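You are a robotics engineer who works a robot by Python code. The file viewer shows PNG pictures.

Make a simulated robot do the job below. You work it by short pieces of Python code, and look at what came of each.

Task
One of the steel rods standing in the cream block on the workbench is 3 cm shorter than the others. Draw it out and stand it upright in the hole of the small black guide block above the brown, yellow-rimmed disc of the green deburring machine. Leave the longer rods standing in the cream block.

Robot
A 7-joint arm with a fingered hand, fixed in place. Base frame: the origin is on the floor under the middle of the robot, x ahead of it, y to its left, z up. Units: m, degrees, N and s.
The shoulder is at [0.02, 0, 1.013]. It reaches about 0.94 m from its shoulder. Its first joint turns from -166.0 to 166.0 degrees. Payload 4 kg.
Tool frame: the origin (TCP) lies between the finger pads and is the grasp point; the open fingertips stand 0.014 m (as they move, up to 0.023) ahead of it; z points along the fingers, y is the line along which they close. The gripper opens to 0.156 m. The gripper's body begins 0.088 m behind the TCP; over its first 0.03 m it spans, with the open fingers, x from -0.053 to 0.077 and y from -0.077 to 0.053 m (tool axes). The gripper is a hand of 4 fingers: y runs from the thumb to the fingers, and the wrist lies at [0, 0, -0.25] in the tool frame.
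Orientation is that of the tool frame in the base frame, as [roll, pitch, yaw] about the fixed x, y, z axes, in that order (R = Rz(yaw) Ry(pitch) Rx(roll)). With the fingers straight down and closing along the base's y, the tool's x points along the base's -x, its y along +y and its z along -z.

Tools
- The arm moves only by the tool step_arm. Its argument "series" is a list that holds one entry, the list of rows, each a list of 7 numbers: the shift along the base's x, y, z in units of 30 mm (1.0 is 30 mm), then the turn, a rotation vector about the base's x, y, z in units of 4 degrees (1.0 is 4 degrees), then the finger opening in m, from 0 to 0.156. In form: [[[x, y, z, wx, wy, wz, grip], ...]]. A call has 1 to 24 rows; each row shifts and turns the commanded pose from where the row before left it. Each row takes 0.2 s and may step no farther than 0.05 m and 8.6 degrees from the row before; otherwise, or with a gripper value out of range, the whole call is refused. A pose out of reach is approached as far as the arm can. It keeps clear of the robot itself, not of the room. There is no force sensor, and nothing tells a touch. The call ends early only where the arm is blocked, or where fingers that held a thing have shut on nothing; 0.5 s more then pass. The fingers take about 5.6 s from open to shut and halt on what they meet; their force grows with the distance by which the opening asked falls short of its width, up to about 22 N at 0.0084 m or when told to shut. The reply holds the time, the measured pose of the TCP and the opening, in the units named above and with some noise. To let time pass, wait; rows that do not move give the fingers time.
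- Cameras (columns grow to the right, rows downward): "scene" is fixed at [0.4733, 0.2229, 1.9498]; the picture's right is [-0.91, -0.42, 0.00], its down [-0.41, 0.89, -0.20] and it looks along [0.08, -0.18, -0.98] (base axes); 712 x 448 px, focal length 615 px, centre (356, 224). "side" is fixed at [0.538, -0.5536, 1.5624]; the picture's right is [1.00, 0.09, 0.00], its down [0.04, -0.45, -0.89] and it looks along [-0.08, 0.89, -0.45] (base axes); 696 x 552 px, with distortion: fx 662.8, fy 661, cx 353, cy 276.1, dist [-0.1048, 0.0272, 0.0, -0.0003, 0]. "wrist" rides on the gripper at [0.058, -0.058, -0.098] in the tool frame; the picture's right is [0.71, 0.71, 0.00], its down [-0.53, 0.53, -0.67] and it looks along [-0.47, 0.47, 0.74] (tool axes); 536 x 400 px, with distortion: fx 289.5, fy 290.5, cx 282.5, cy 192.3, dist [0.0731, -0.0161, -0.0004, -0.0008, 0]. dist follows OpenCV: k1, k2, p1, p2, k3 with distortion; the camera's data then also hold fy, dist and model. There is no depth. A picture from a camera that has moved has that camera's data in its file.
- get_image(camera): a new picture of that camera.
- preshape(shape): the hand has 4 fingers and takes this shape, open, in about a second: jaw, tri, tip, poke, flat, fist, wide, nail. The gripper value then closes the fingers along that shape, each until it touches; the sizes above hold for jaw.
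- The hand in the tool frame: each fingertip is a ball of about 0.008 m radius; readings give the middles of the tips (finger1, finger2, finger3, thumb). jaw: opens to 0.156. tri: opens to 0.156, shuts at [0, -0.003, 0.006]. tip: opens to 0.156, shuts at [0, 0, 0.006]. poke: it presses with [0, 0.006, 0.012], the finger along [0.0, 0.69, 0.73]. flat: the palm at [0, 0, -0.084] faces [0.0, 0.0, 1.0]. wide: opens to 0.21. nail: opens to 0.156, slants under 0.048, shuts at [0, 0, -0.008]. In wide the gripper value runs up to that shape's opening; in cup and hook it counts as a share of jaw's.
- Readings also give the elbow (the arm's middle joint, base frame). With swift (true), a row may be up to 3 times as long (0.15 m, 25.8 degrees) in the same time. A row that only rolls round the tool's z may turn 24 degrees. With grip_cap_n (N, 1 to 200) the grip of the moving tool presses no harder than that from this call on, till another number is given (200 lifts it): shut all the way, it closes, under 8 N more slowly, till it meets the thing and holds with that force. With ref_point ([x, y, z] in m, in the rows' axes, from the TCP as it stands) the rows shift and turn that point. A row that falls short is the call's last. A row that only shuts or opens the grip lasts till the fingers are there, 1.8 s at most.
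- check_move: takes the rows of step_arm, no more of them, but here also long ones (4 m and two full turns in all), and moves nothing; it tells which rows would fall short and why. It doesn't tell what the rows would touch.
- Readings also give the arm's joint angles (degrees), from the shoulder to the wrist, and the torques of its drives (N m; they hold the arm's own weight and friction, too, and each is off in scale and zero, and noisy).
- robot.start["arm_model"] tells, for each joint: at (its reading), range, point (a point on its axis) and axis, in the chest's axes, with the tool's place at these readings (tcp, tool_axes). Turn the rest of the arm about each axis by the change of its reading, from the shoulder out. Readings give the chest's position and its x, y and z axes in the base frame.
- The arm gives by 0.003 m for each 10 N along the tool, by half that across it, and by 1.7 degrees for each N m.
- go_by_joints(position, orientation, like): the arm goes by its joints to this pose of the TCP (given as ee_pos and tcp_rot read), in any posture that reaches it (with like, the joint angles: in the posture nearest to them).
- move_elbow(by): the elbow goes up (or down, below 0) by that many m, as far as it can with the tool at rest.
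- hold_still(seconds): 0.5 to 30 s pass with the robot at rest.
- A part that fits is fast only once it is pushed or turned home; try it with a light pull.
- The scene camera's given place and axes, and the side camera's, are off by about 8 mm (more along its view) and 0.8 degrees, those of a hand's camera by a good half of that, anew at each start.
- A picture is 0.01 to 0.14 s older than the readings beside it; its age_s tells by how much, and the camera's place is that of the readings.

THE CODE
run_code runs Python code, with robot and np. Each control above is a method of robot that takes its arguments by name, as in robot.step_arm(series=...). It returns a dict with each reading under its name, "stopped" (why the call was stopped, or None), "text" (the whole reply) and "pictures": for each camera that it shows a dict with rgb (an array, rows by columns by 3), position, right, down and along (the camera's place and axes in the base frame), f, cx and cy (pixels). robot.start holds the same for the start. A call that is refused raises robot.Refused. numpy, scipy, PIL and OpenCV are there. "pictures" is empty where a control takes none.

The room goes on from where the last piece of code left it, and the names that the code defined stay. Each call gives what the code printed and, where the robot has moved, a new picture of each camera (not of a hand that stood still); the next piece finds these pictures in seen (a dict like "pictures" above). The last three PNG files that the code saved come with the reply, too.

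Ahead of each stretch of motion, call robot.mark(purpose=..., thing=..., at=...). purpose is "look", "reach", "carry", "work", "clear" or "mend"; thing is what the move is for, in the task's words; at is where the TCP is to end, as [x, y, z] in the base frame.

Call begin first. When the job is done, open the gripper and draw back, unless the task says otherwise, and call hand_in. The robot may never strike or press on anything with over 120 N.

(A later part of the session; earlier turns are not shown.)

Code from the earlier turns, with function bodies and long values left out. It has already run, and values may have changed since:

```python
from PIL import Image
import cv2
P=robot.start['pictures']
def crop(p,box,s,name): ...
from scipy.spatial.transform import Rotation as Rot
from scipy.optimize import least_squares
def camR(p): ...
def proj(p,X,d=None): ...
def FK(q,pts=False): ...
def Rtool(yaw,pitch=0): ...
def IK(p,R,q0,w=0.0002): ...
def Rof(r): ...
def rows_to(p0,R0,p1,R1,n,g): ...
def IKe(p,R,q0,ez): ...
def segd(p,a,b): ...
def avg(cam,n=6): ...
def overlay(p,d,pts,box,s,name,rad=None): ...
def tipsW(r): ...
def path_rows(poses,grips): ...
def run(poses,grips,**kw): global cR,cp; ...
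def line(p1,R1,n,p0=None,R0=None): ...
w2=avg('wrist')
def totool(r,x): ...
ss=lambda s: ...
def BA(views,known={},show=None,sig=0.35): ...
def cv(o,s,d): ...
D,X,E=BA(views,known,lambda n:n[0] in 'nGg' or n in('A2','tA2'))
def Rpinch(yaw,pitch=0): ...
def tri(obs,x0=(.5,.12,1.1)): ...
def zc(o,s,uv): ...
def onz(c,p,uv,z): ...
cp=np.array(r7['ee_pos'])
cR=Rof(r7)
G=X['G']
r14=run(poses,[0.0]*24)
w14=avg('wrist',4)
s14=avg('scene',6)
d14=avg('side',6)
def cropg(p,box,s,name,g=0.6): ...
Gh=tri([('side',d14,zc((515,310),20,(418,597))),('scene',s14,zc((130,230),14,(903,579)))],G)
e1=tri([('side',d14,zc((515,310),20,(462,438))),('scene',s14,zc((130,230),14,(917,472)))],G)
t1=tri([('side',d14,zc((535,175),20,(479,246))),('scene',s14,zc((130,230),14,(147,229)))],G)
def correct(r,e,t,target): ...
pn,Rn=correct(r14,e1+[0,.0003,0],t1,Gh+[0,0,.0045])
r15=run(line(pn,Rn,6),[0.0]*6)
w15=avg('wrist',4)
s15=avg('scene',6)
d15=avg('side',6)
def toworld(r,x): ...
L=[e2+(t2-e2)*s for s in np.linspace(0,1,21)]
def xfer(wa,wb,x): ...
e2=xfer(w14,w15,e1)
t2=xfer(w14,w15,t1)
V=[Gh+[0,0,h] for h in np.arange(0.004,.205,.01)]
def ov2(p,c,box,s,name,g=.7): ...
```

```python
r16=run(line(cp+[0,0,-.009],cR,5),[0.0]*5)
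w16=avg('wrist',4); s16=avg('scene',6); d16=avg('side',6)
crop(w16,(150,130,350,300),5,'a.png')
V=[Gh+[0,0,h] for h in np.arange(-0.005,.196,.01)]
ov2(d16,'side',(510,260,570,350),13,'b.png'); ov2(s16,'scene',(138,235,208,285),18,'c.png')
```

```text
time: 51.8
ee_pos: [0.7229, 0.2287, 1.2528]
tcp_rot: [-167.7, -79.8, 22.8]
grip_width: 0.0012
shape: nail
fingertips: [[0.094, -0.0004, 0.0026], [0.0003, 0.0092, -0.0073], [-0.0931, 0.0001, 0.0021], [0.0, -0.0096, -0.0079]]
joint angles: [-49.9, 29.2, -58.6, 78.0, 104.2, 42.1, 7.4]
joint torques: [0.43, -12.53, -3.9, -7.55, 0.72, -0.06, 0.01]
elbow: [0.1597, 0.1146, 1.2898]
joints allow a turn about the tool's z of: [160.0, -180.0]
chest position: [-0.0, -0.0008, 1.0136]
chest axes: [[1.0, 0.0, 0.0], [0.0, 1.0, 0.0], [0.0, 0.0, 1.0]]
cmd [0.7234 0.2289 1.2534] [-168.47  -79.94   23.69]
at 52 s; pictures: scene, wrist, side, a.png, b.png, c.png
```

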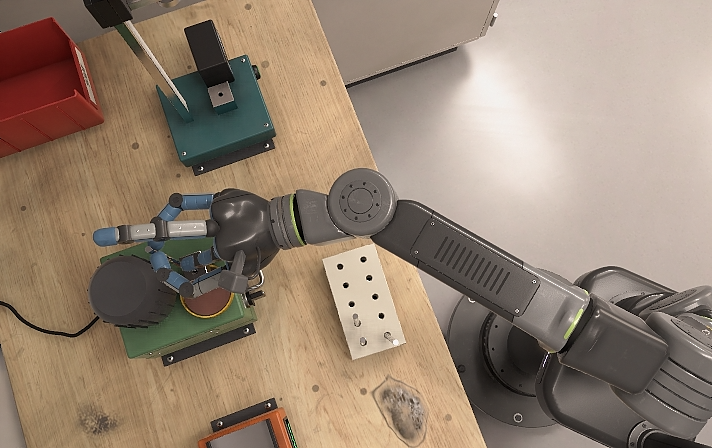

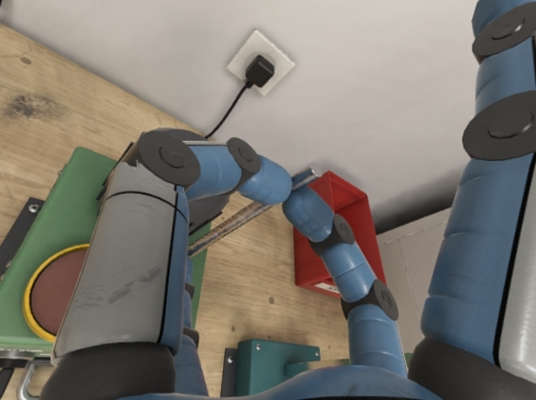

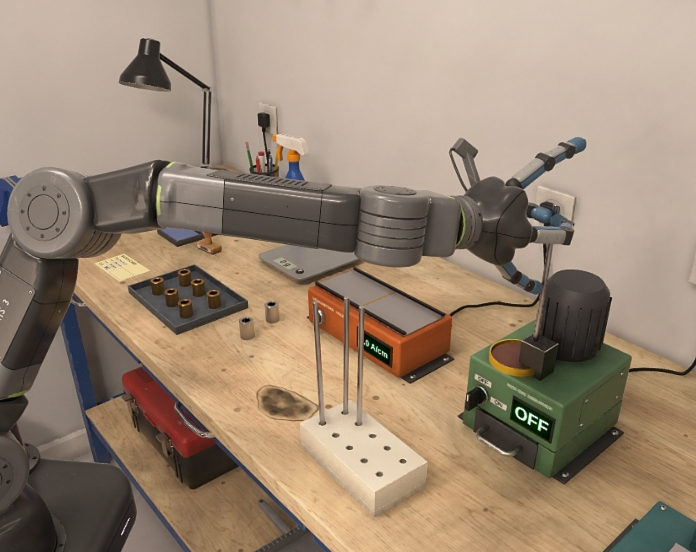

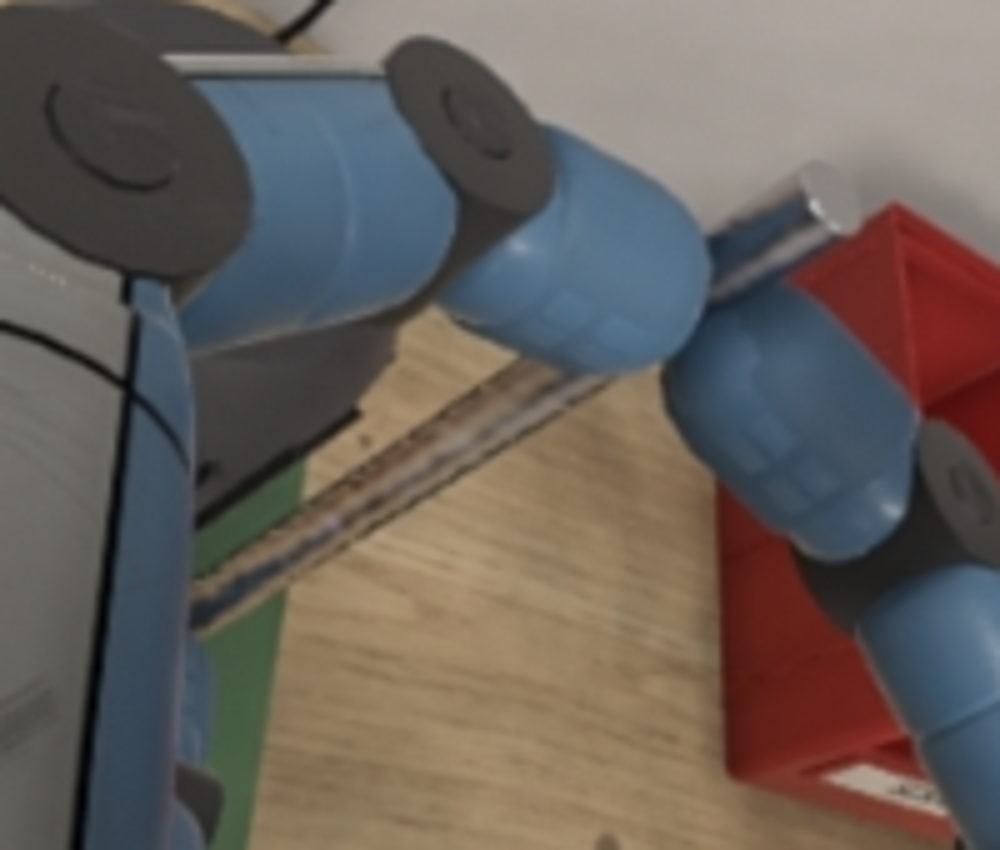

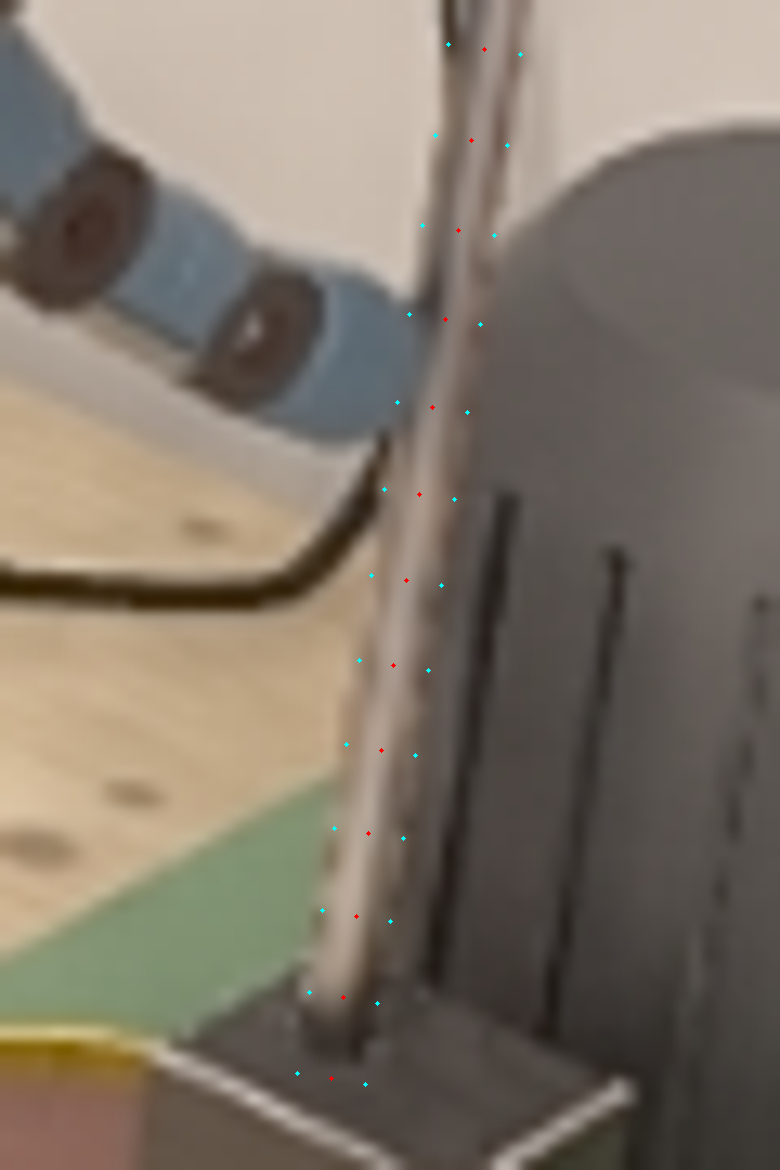

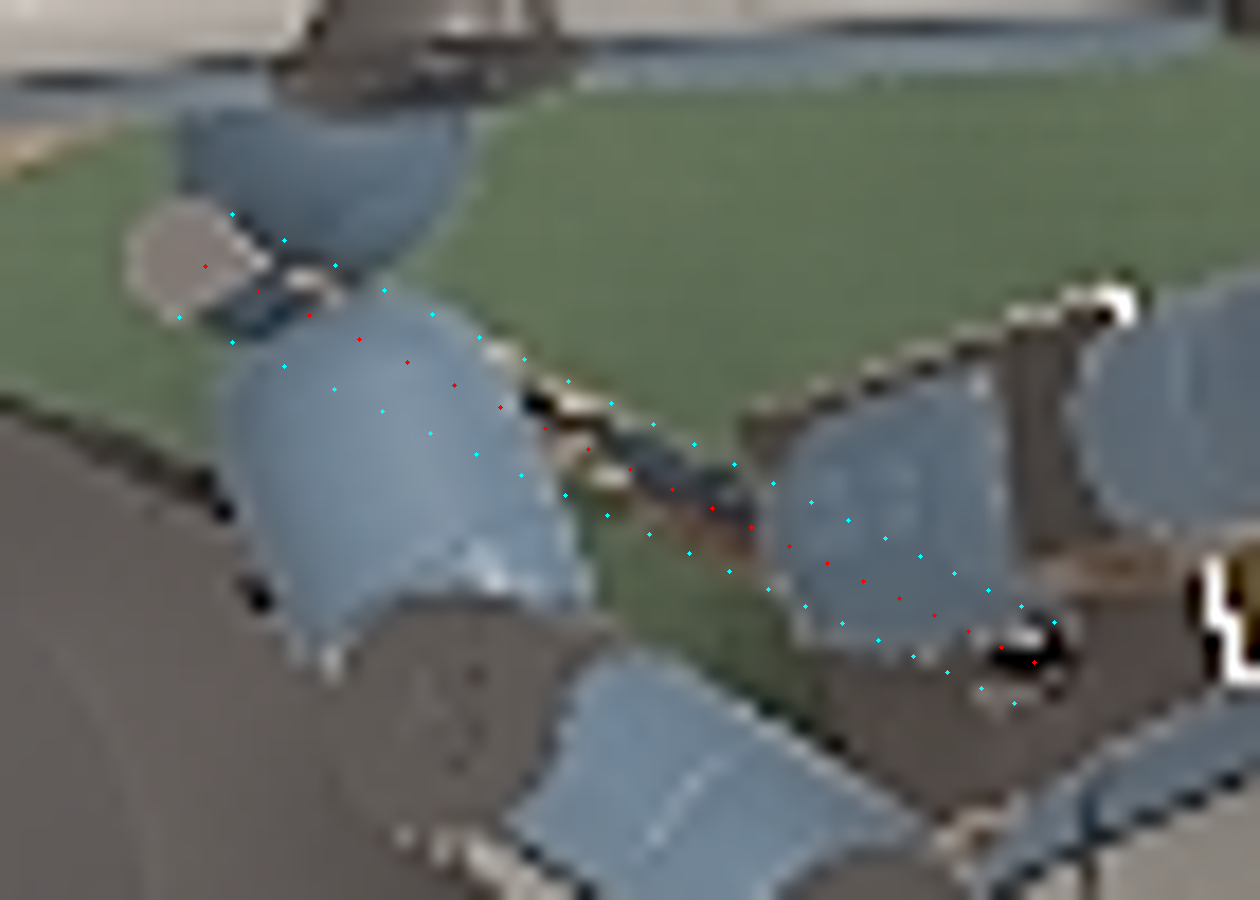

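```python
def drop(c,p,x,uv):
    s=least_squares(lambda h:proj(p,x-[0,0,h[0]],D[c])[0]-proj(p,x,D[c])[0]-np.array(uv),[.03]); return s.x[0],s.fun
print('guide thickness',drop('wrist',w2,X['g2'],((675-720)/7,(441-183)/7)),drop('side',P['side'],X['g2'],((470-505)/12,(497-250)/12)))
print('guide top to green top',drop('wrist',w2,X['g1'],((913-993)/7,(517-177)/7)))
print('rim height',drop('wrist',w2,np.array([.672,.219,1.04]),(-6/7,(585-497)/7)))
print('rim to disc',drop('wrist',w2,np.array([.726,.272,1.04]),(-2/7,(368-337)/7)))
```

```text
guide thickness (np.float64(0.03447319139226851), array([0.34521993, 0.0565729 ])) (np.float64(0.03362995780518722), array([-0.00177818, -0.00025371]))
guide top to green top (np.float64(0.04603473031673029), array([-0.54146514, -0.13285476]))
rim height (np.float64(0.012736002600690327), array([-0.81718331, -0.1095166 ]))
rim to disc (np.float64(0.004941083607002793), array([-0.21306863, -0.02411181]))
at 52 s; pictures: none, as the robot has not moved
```

```python
r17=run(line(cp+[-.0004,0,-.035],cR,10),[0.0]*10)
w17=avg('wrist',4); s17=avg('scene',6); d17=avg('side',6)
crop(w17,(150,130,350,300),5,'a.png')
V=[Gh+[0,0,h] for h in np.arange(0.0005,.161,.01)]
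ov2(d17,'side',(495,205,585,380),7,'b.png'); ov2(s17,'scene',(138,235,208,285),18,'c.png')
```

```text
time: 54.1
ee_pos: [0.7246, 0.2281, 1.2202]
tcp_rot: [-167.9, -79.9, 22.9]
grip_width: 0.0013
shape: nail
fingertips: [[0.094, -0.0004, 0.0026], [0.0003, 0.0092, -0.0073], [-0.0931, 0.0001, 0.0021], [0.0, -0.0096, -0.0079]]
joint angles: [-49.7, 29.5, -56.5, 82.6, 109.8, 41.7, -0.4]
joint torques: [-0.2, -12.46, -3.78, -7.09, 0.72, 0.14, 0.0]
elbow: [0.1594, 0.1162, 1.2872]
joints allow a turn about the tool's z of: [170.0, -180.0]
chest position: [-0.0, -0.0008, 1.0136]
chest axes: [[1.0, 0.0, 0.0], [0.0, 1.0, 0.0], [0.0, 0.0, 1.0]]
cmd [0.723  0.2289 1.2184] [-168.47  -79.94   23.69]
at 54 s; pictures: scene, wrist, side, a.png, b.png, c.png
```

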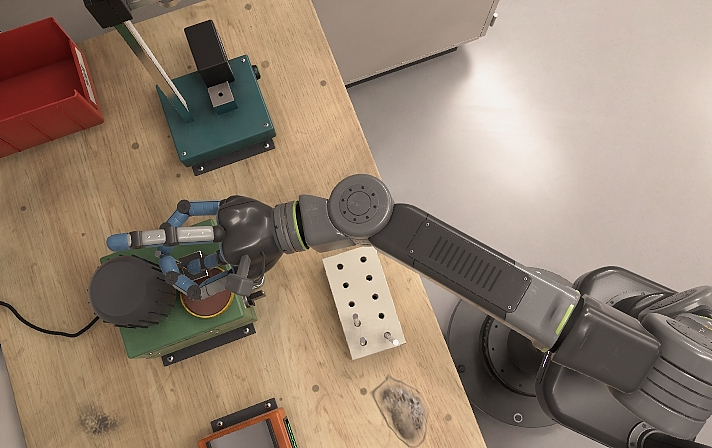

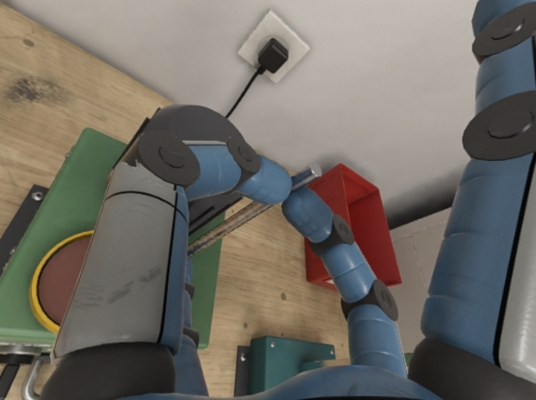

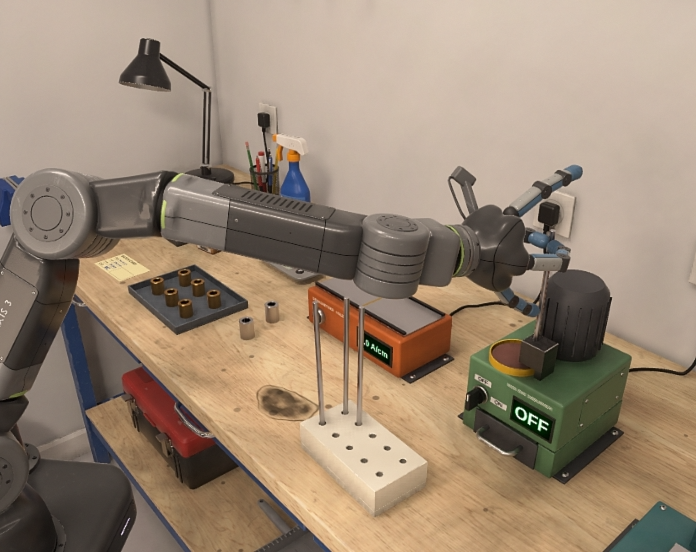

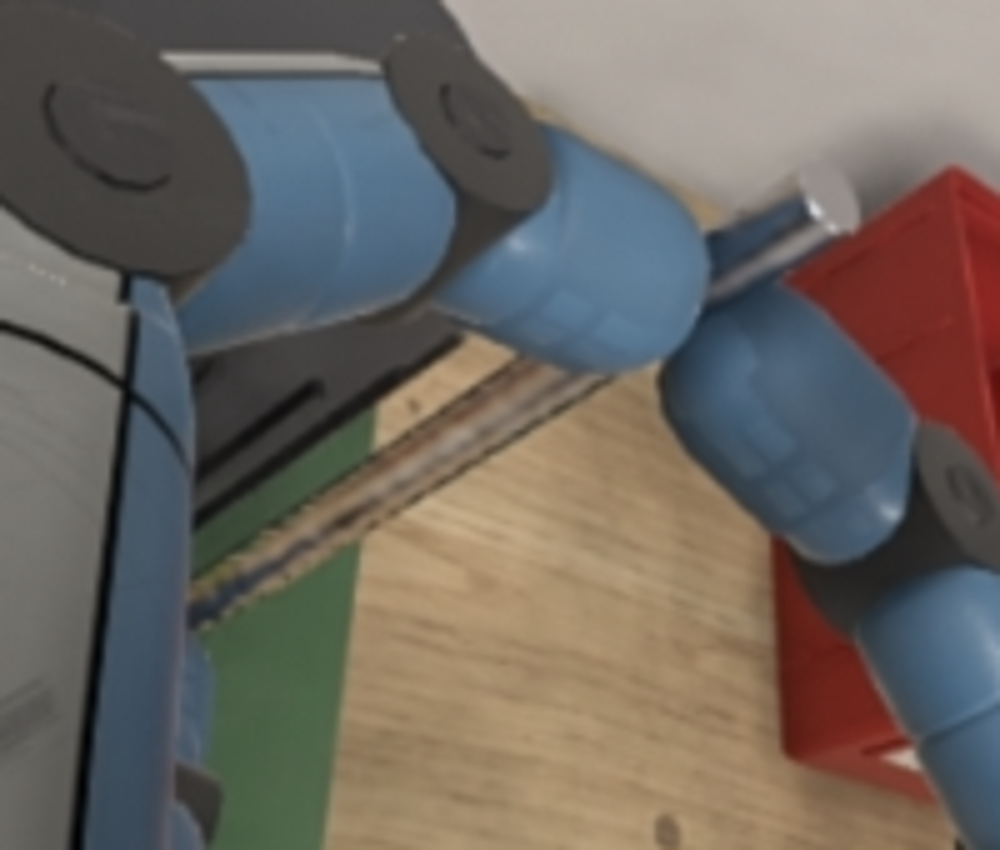

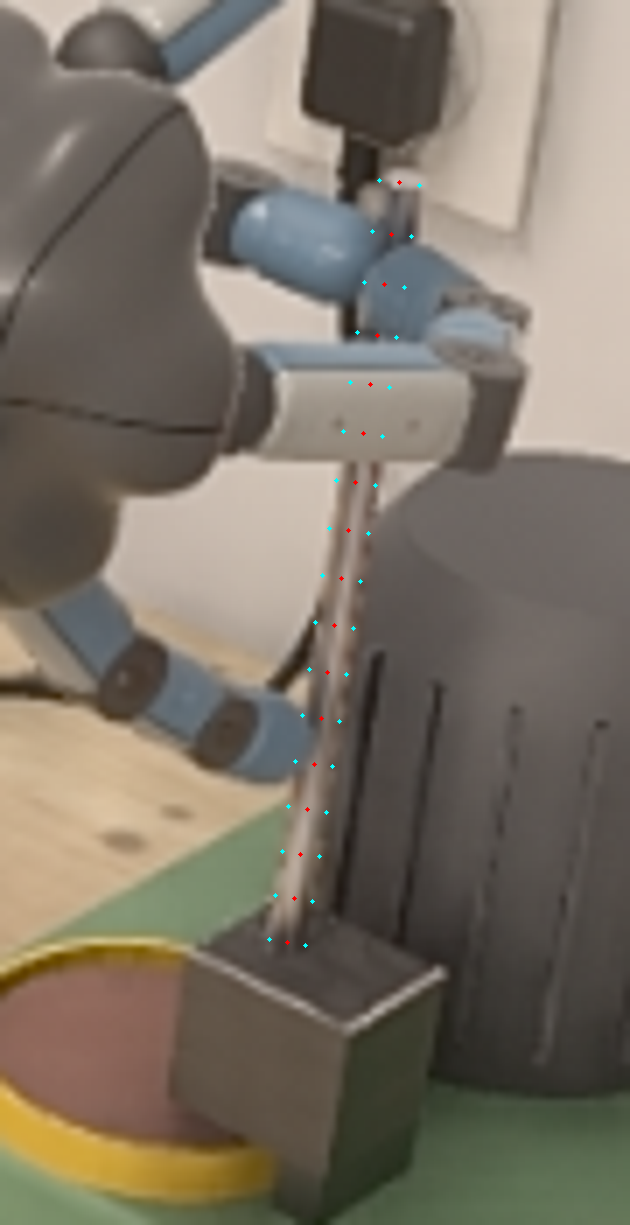

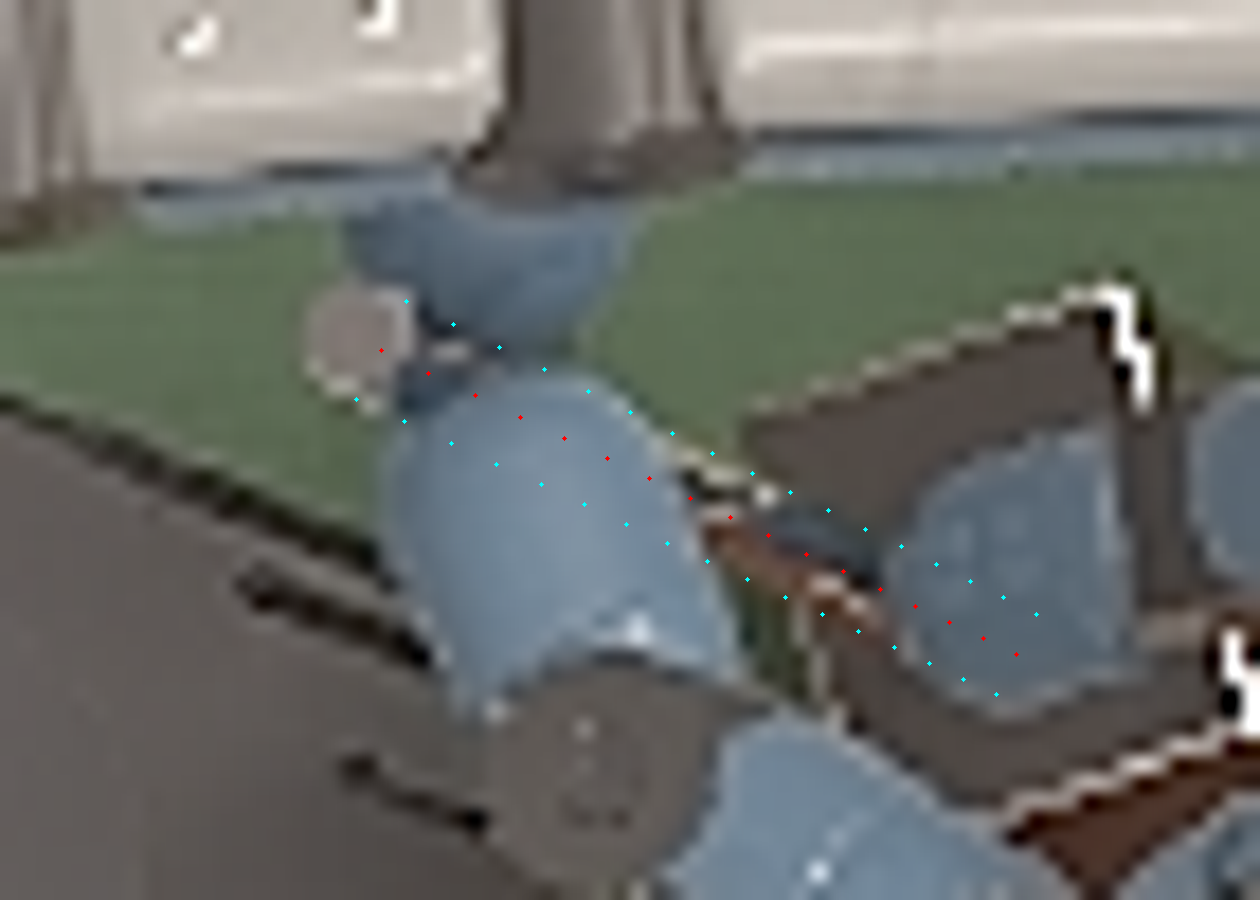

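```python
r18=run(line(cp+[0,0,-.002],cR,2),[0.0]*2)
pe=cp-0.085*Rtool(35)[:,2]+[0,0,.04]
robot.mark(purpose='clear',thing='the short steel rod',at=[float(v) for v in pe])
poses=[(cp.copy(),cR.copy())]+line(pe,cR,10)
r19=run(poses,[.026]+list(np.linspace(.028,.07,10)))
w19=avg('wrist',4); s19=avg('scene',6); d19=avg('side',6)
ov2(d19,'side',(480,205,600,390),6,'a.png'); ov2(s19,'scene',(138,235,218,295),15,'b.png')
crop(d19,(280,270,460,520),4,'c.png')
```

```text
time: 54.9
ee_pos: [0.7245, 0.2291, 1.2167]
tcp_rot: [-167.7, -79.8, 22.7]
grip_width: 0.0013
shape: nail
fingertips: [[0.094, -0.0004, 0.0026], [0.0003, 0.0092, -0.0073], [-0.0931, 0.0001, 0.0021], [0.0, -0.0096, -0.0079]]
joint angles: [-49.8, 29.5, -56.3, 83.1, 110.3, 41.6, -1.1]
joint torques: [-1.03, -13.23, -3.88, -7.17, 0.72, 0.13, 0.02]
elbow: [0.1594, 0.1162, 1.2872]
joints allow a turn about the tool's z of: [170.0, -180.0]
chest position: [-0.0, -0.0008, 1.0136]
chest axes: [[1.0, 0.0, 0.0], [0.0, 1.0, 0.0], [0.0, 0.0, 1.0]]
cmd [0.723  0.2289 1.2164] [-168.47  -79.94   23.69]
time: 58.6
ee_pos: [0.6539, 0.1789, 1.256]
tcp_rot: [-167.9, -79.8, 22.9]
grip_width: 0.0698
shape: nail
fingertips: [[0.1136, 0.0004, -0.0098], [0.0007, 0.0432, 0.005], [-0.1144, -0.0003, -0.0114], [-0.0001, -0.0427, 0.0039]]
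joint angles: [-60.6, 11.0, -62.7, 95.7, 97.4, 38.0, -2.5]
joint torques: [-1.01, -7.67, -1.99, -7.35, 0.48, 0.1, 0.06]
elbow: [0.0834, 0.0516, 1.3304]
joints allow a turn about the tool's z of: [170.0, -170.0]
chest position: [-0.0, -0.0008, 1.0136]
chest axes: [[1.0, 0.0, 0.0], [0.0, 1.0, 0.0], [0.0, 0.0, 1.0]]
cmd [0.6534 0.1802 1.2564] [-168.47  -79.94   23.69]
at 59 s; pictures: scene, wrist, side, a.png, b.png, c.png
```

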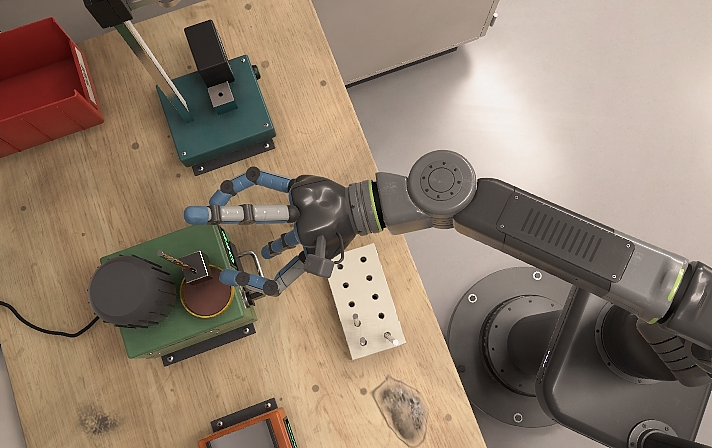

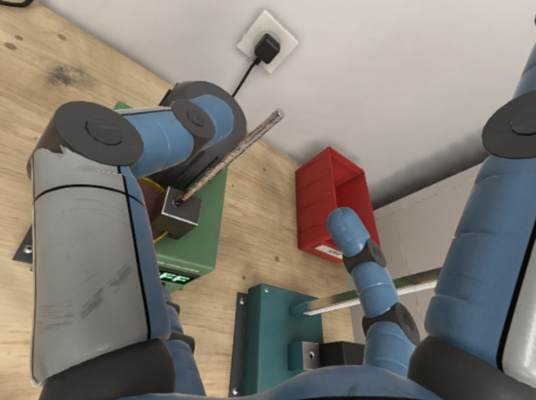

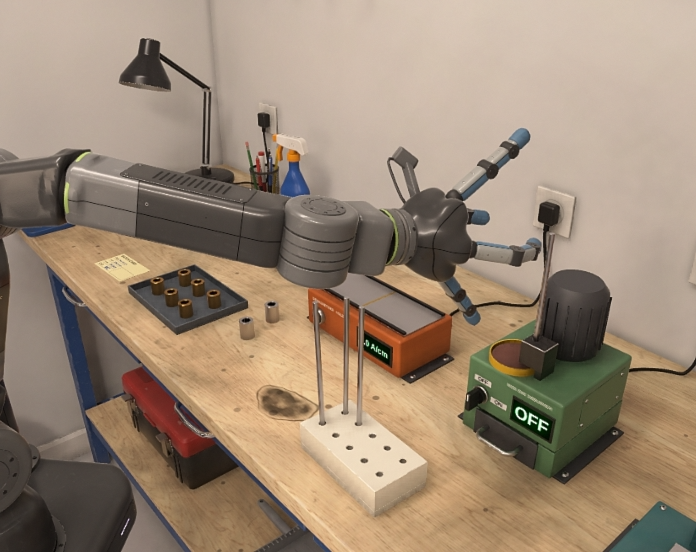

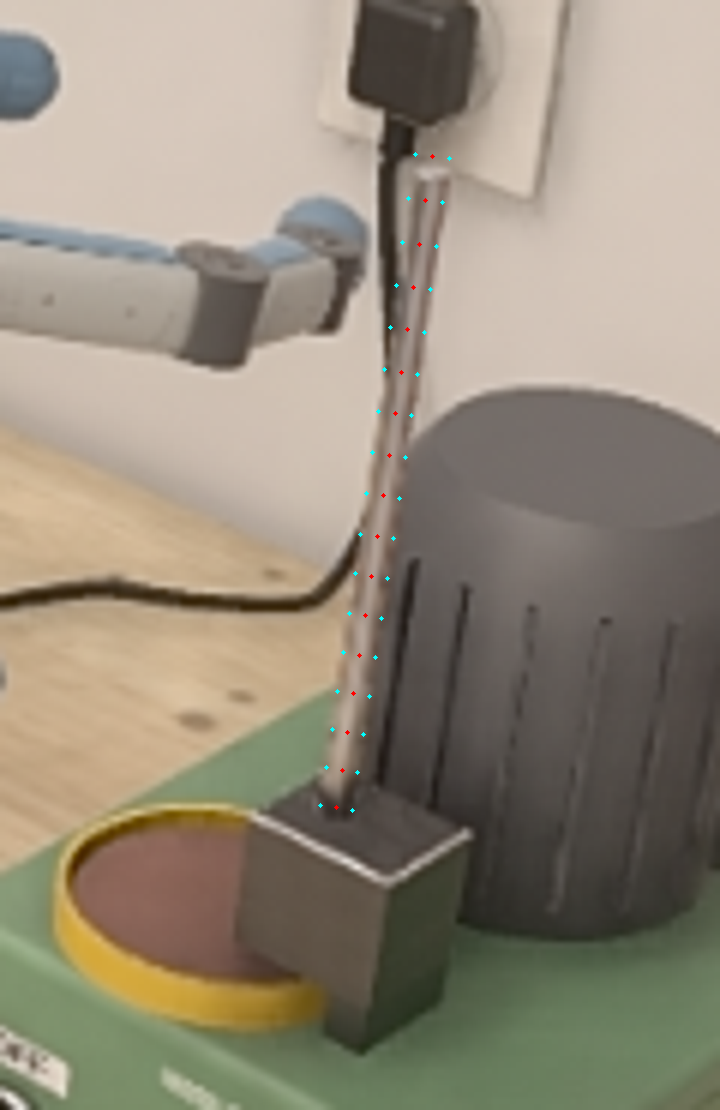

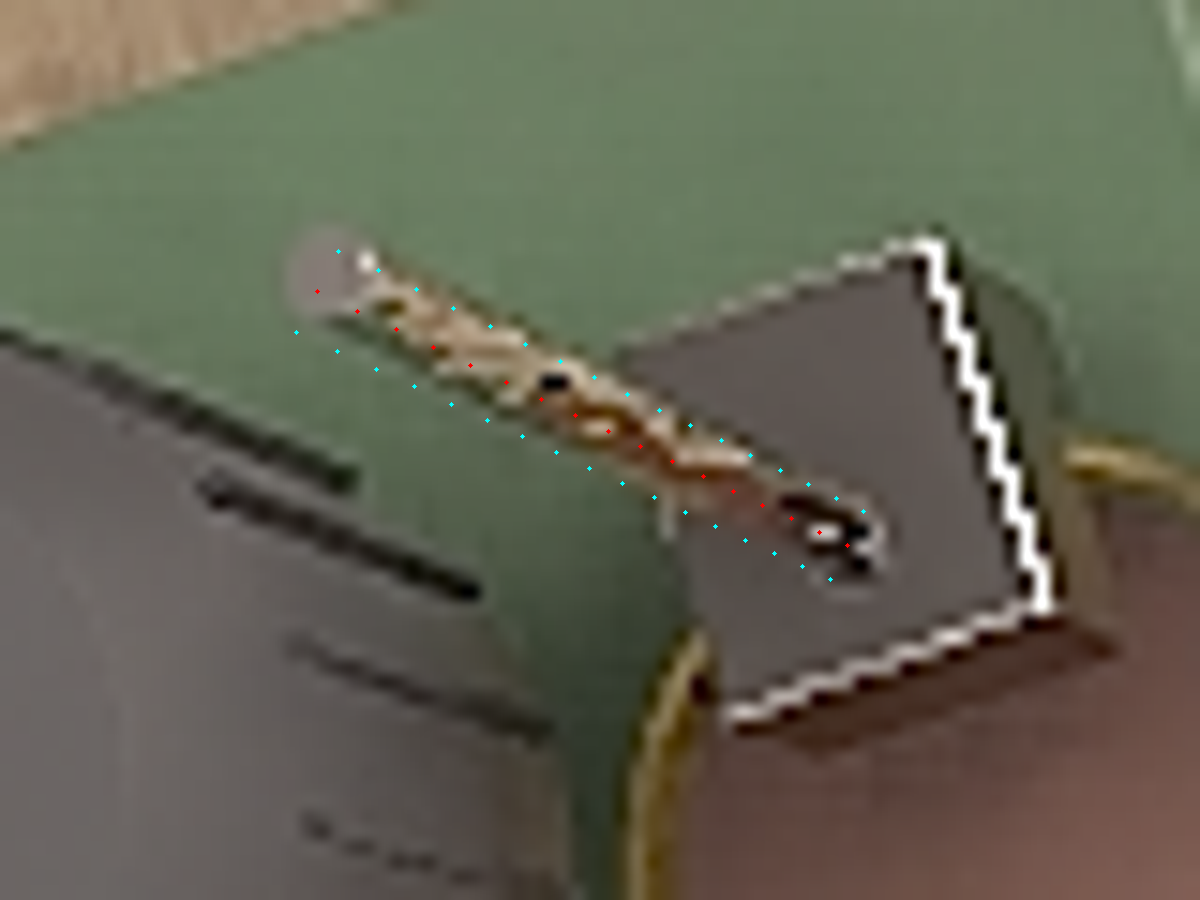

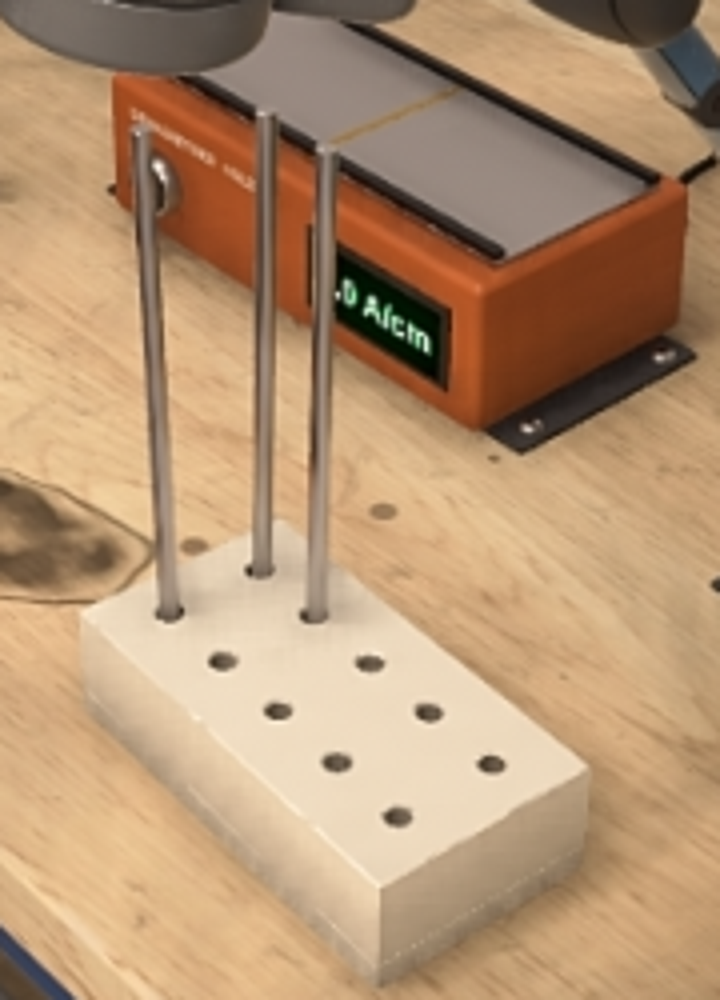

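```python
tf=tri([('side',d19,zc((480,205),6,(432,173))),('scene',s19,zc((138,235),15,(330,272)))],G)
d=tf-Gh; print(d,'lean',np.degrees(np.arctan2(np.hypot(*d[:2]),d[2])),'depth',0.2-d[2])
print('nearest fingertip',min(segd(t,Gh,tf) for t in tipsW(r19)))
```

```text
tri [0.7216 0.2251 1.2347] res [ 0.31 -0.08  0.25  0.16]
[ 0.00051183 -0.0017247   0.15757286] lean 0.6541307301219764 depth 0.04242713685452154
nearest fingertip 0.09000556705909471
at 59 s; pictures: none, as the robot has not moved
```

Request:
hand_in()

```text
Handed in.
```

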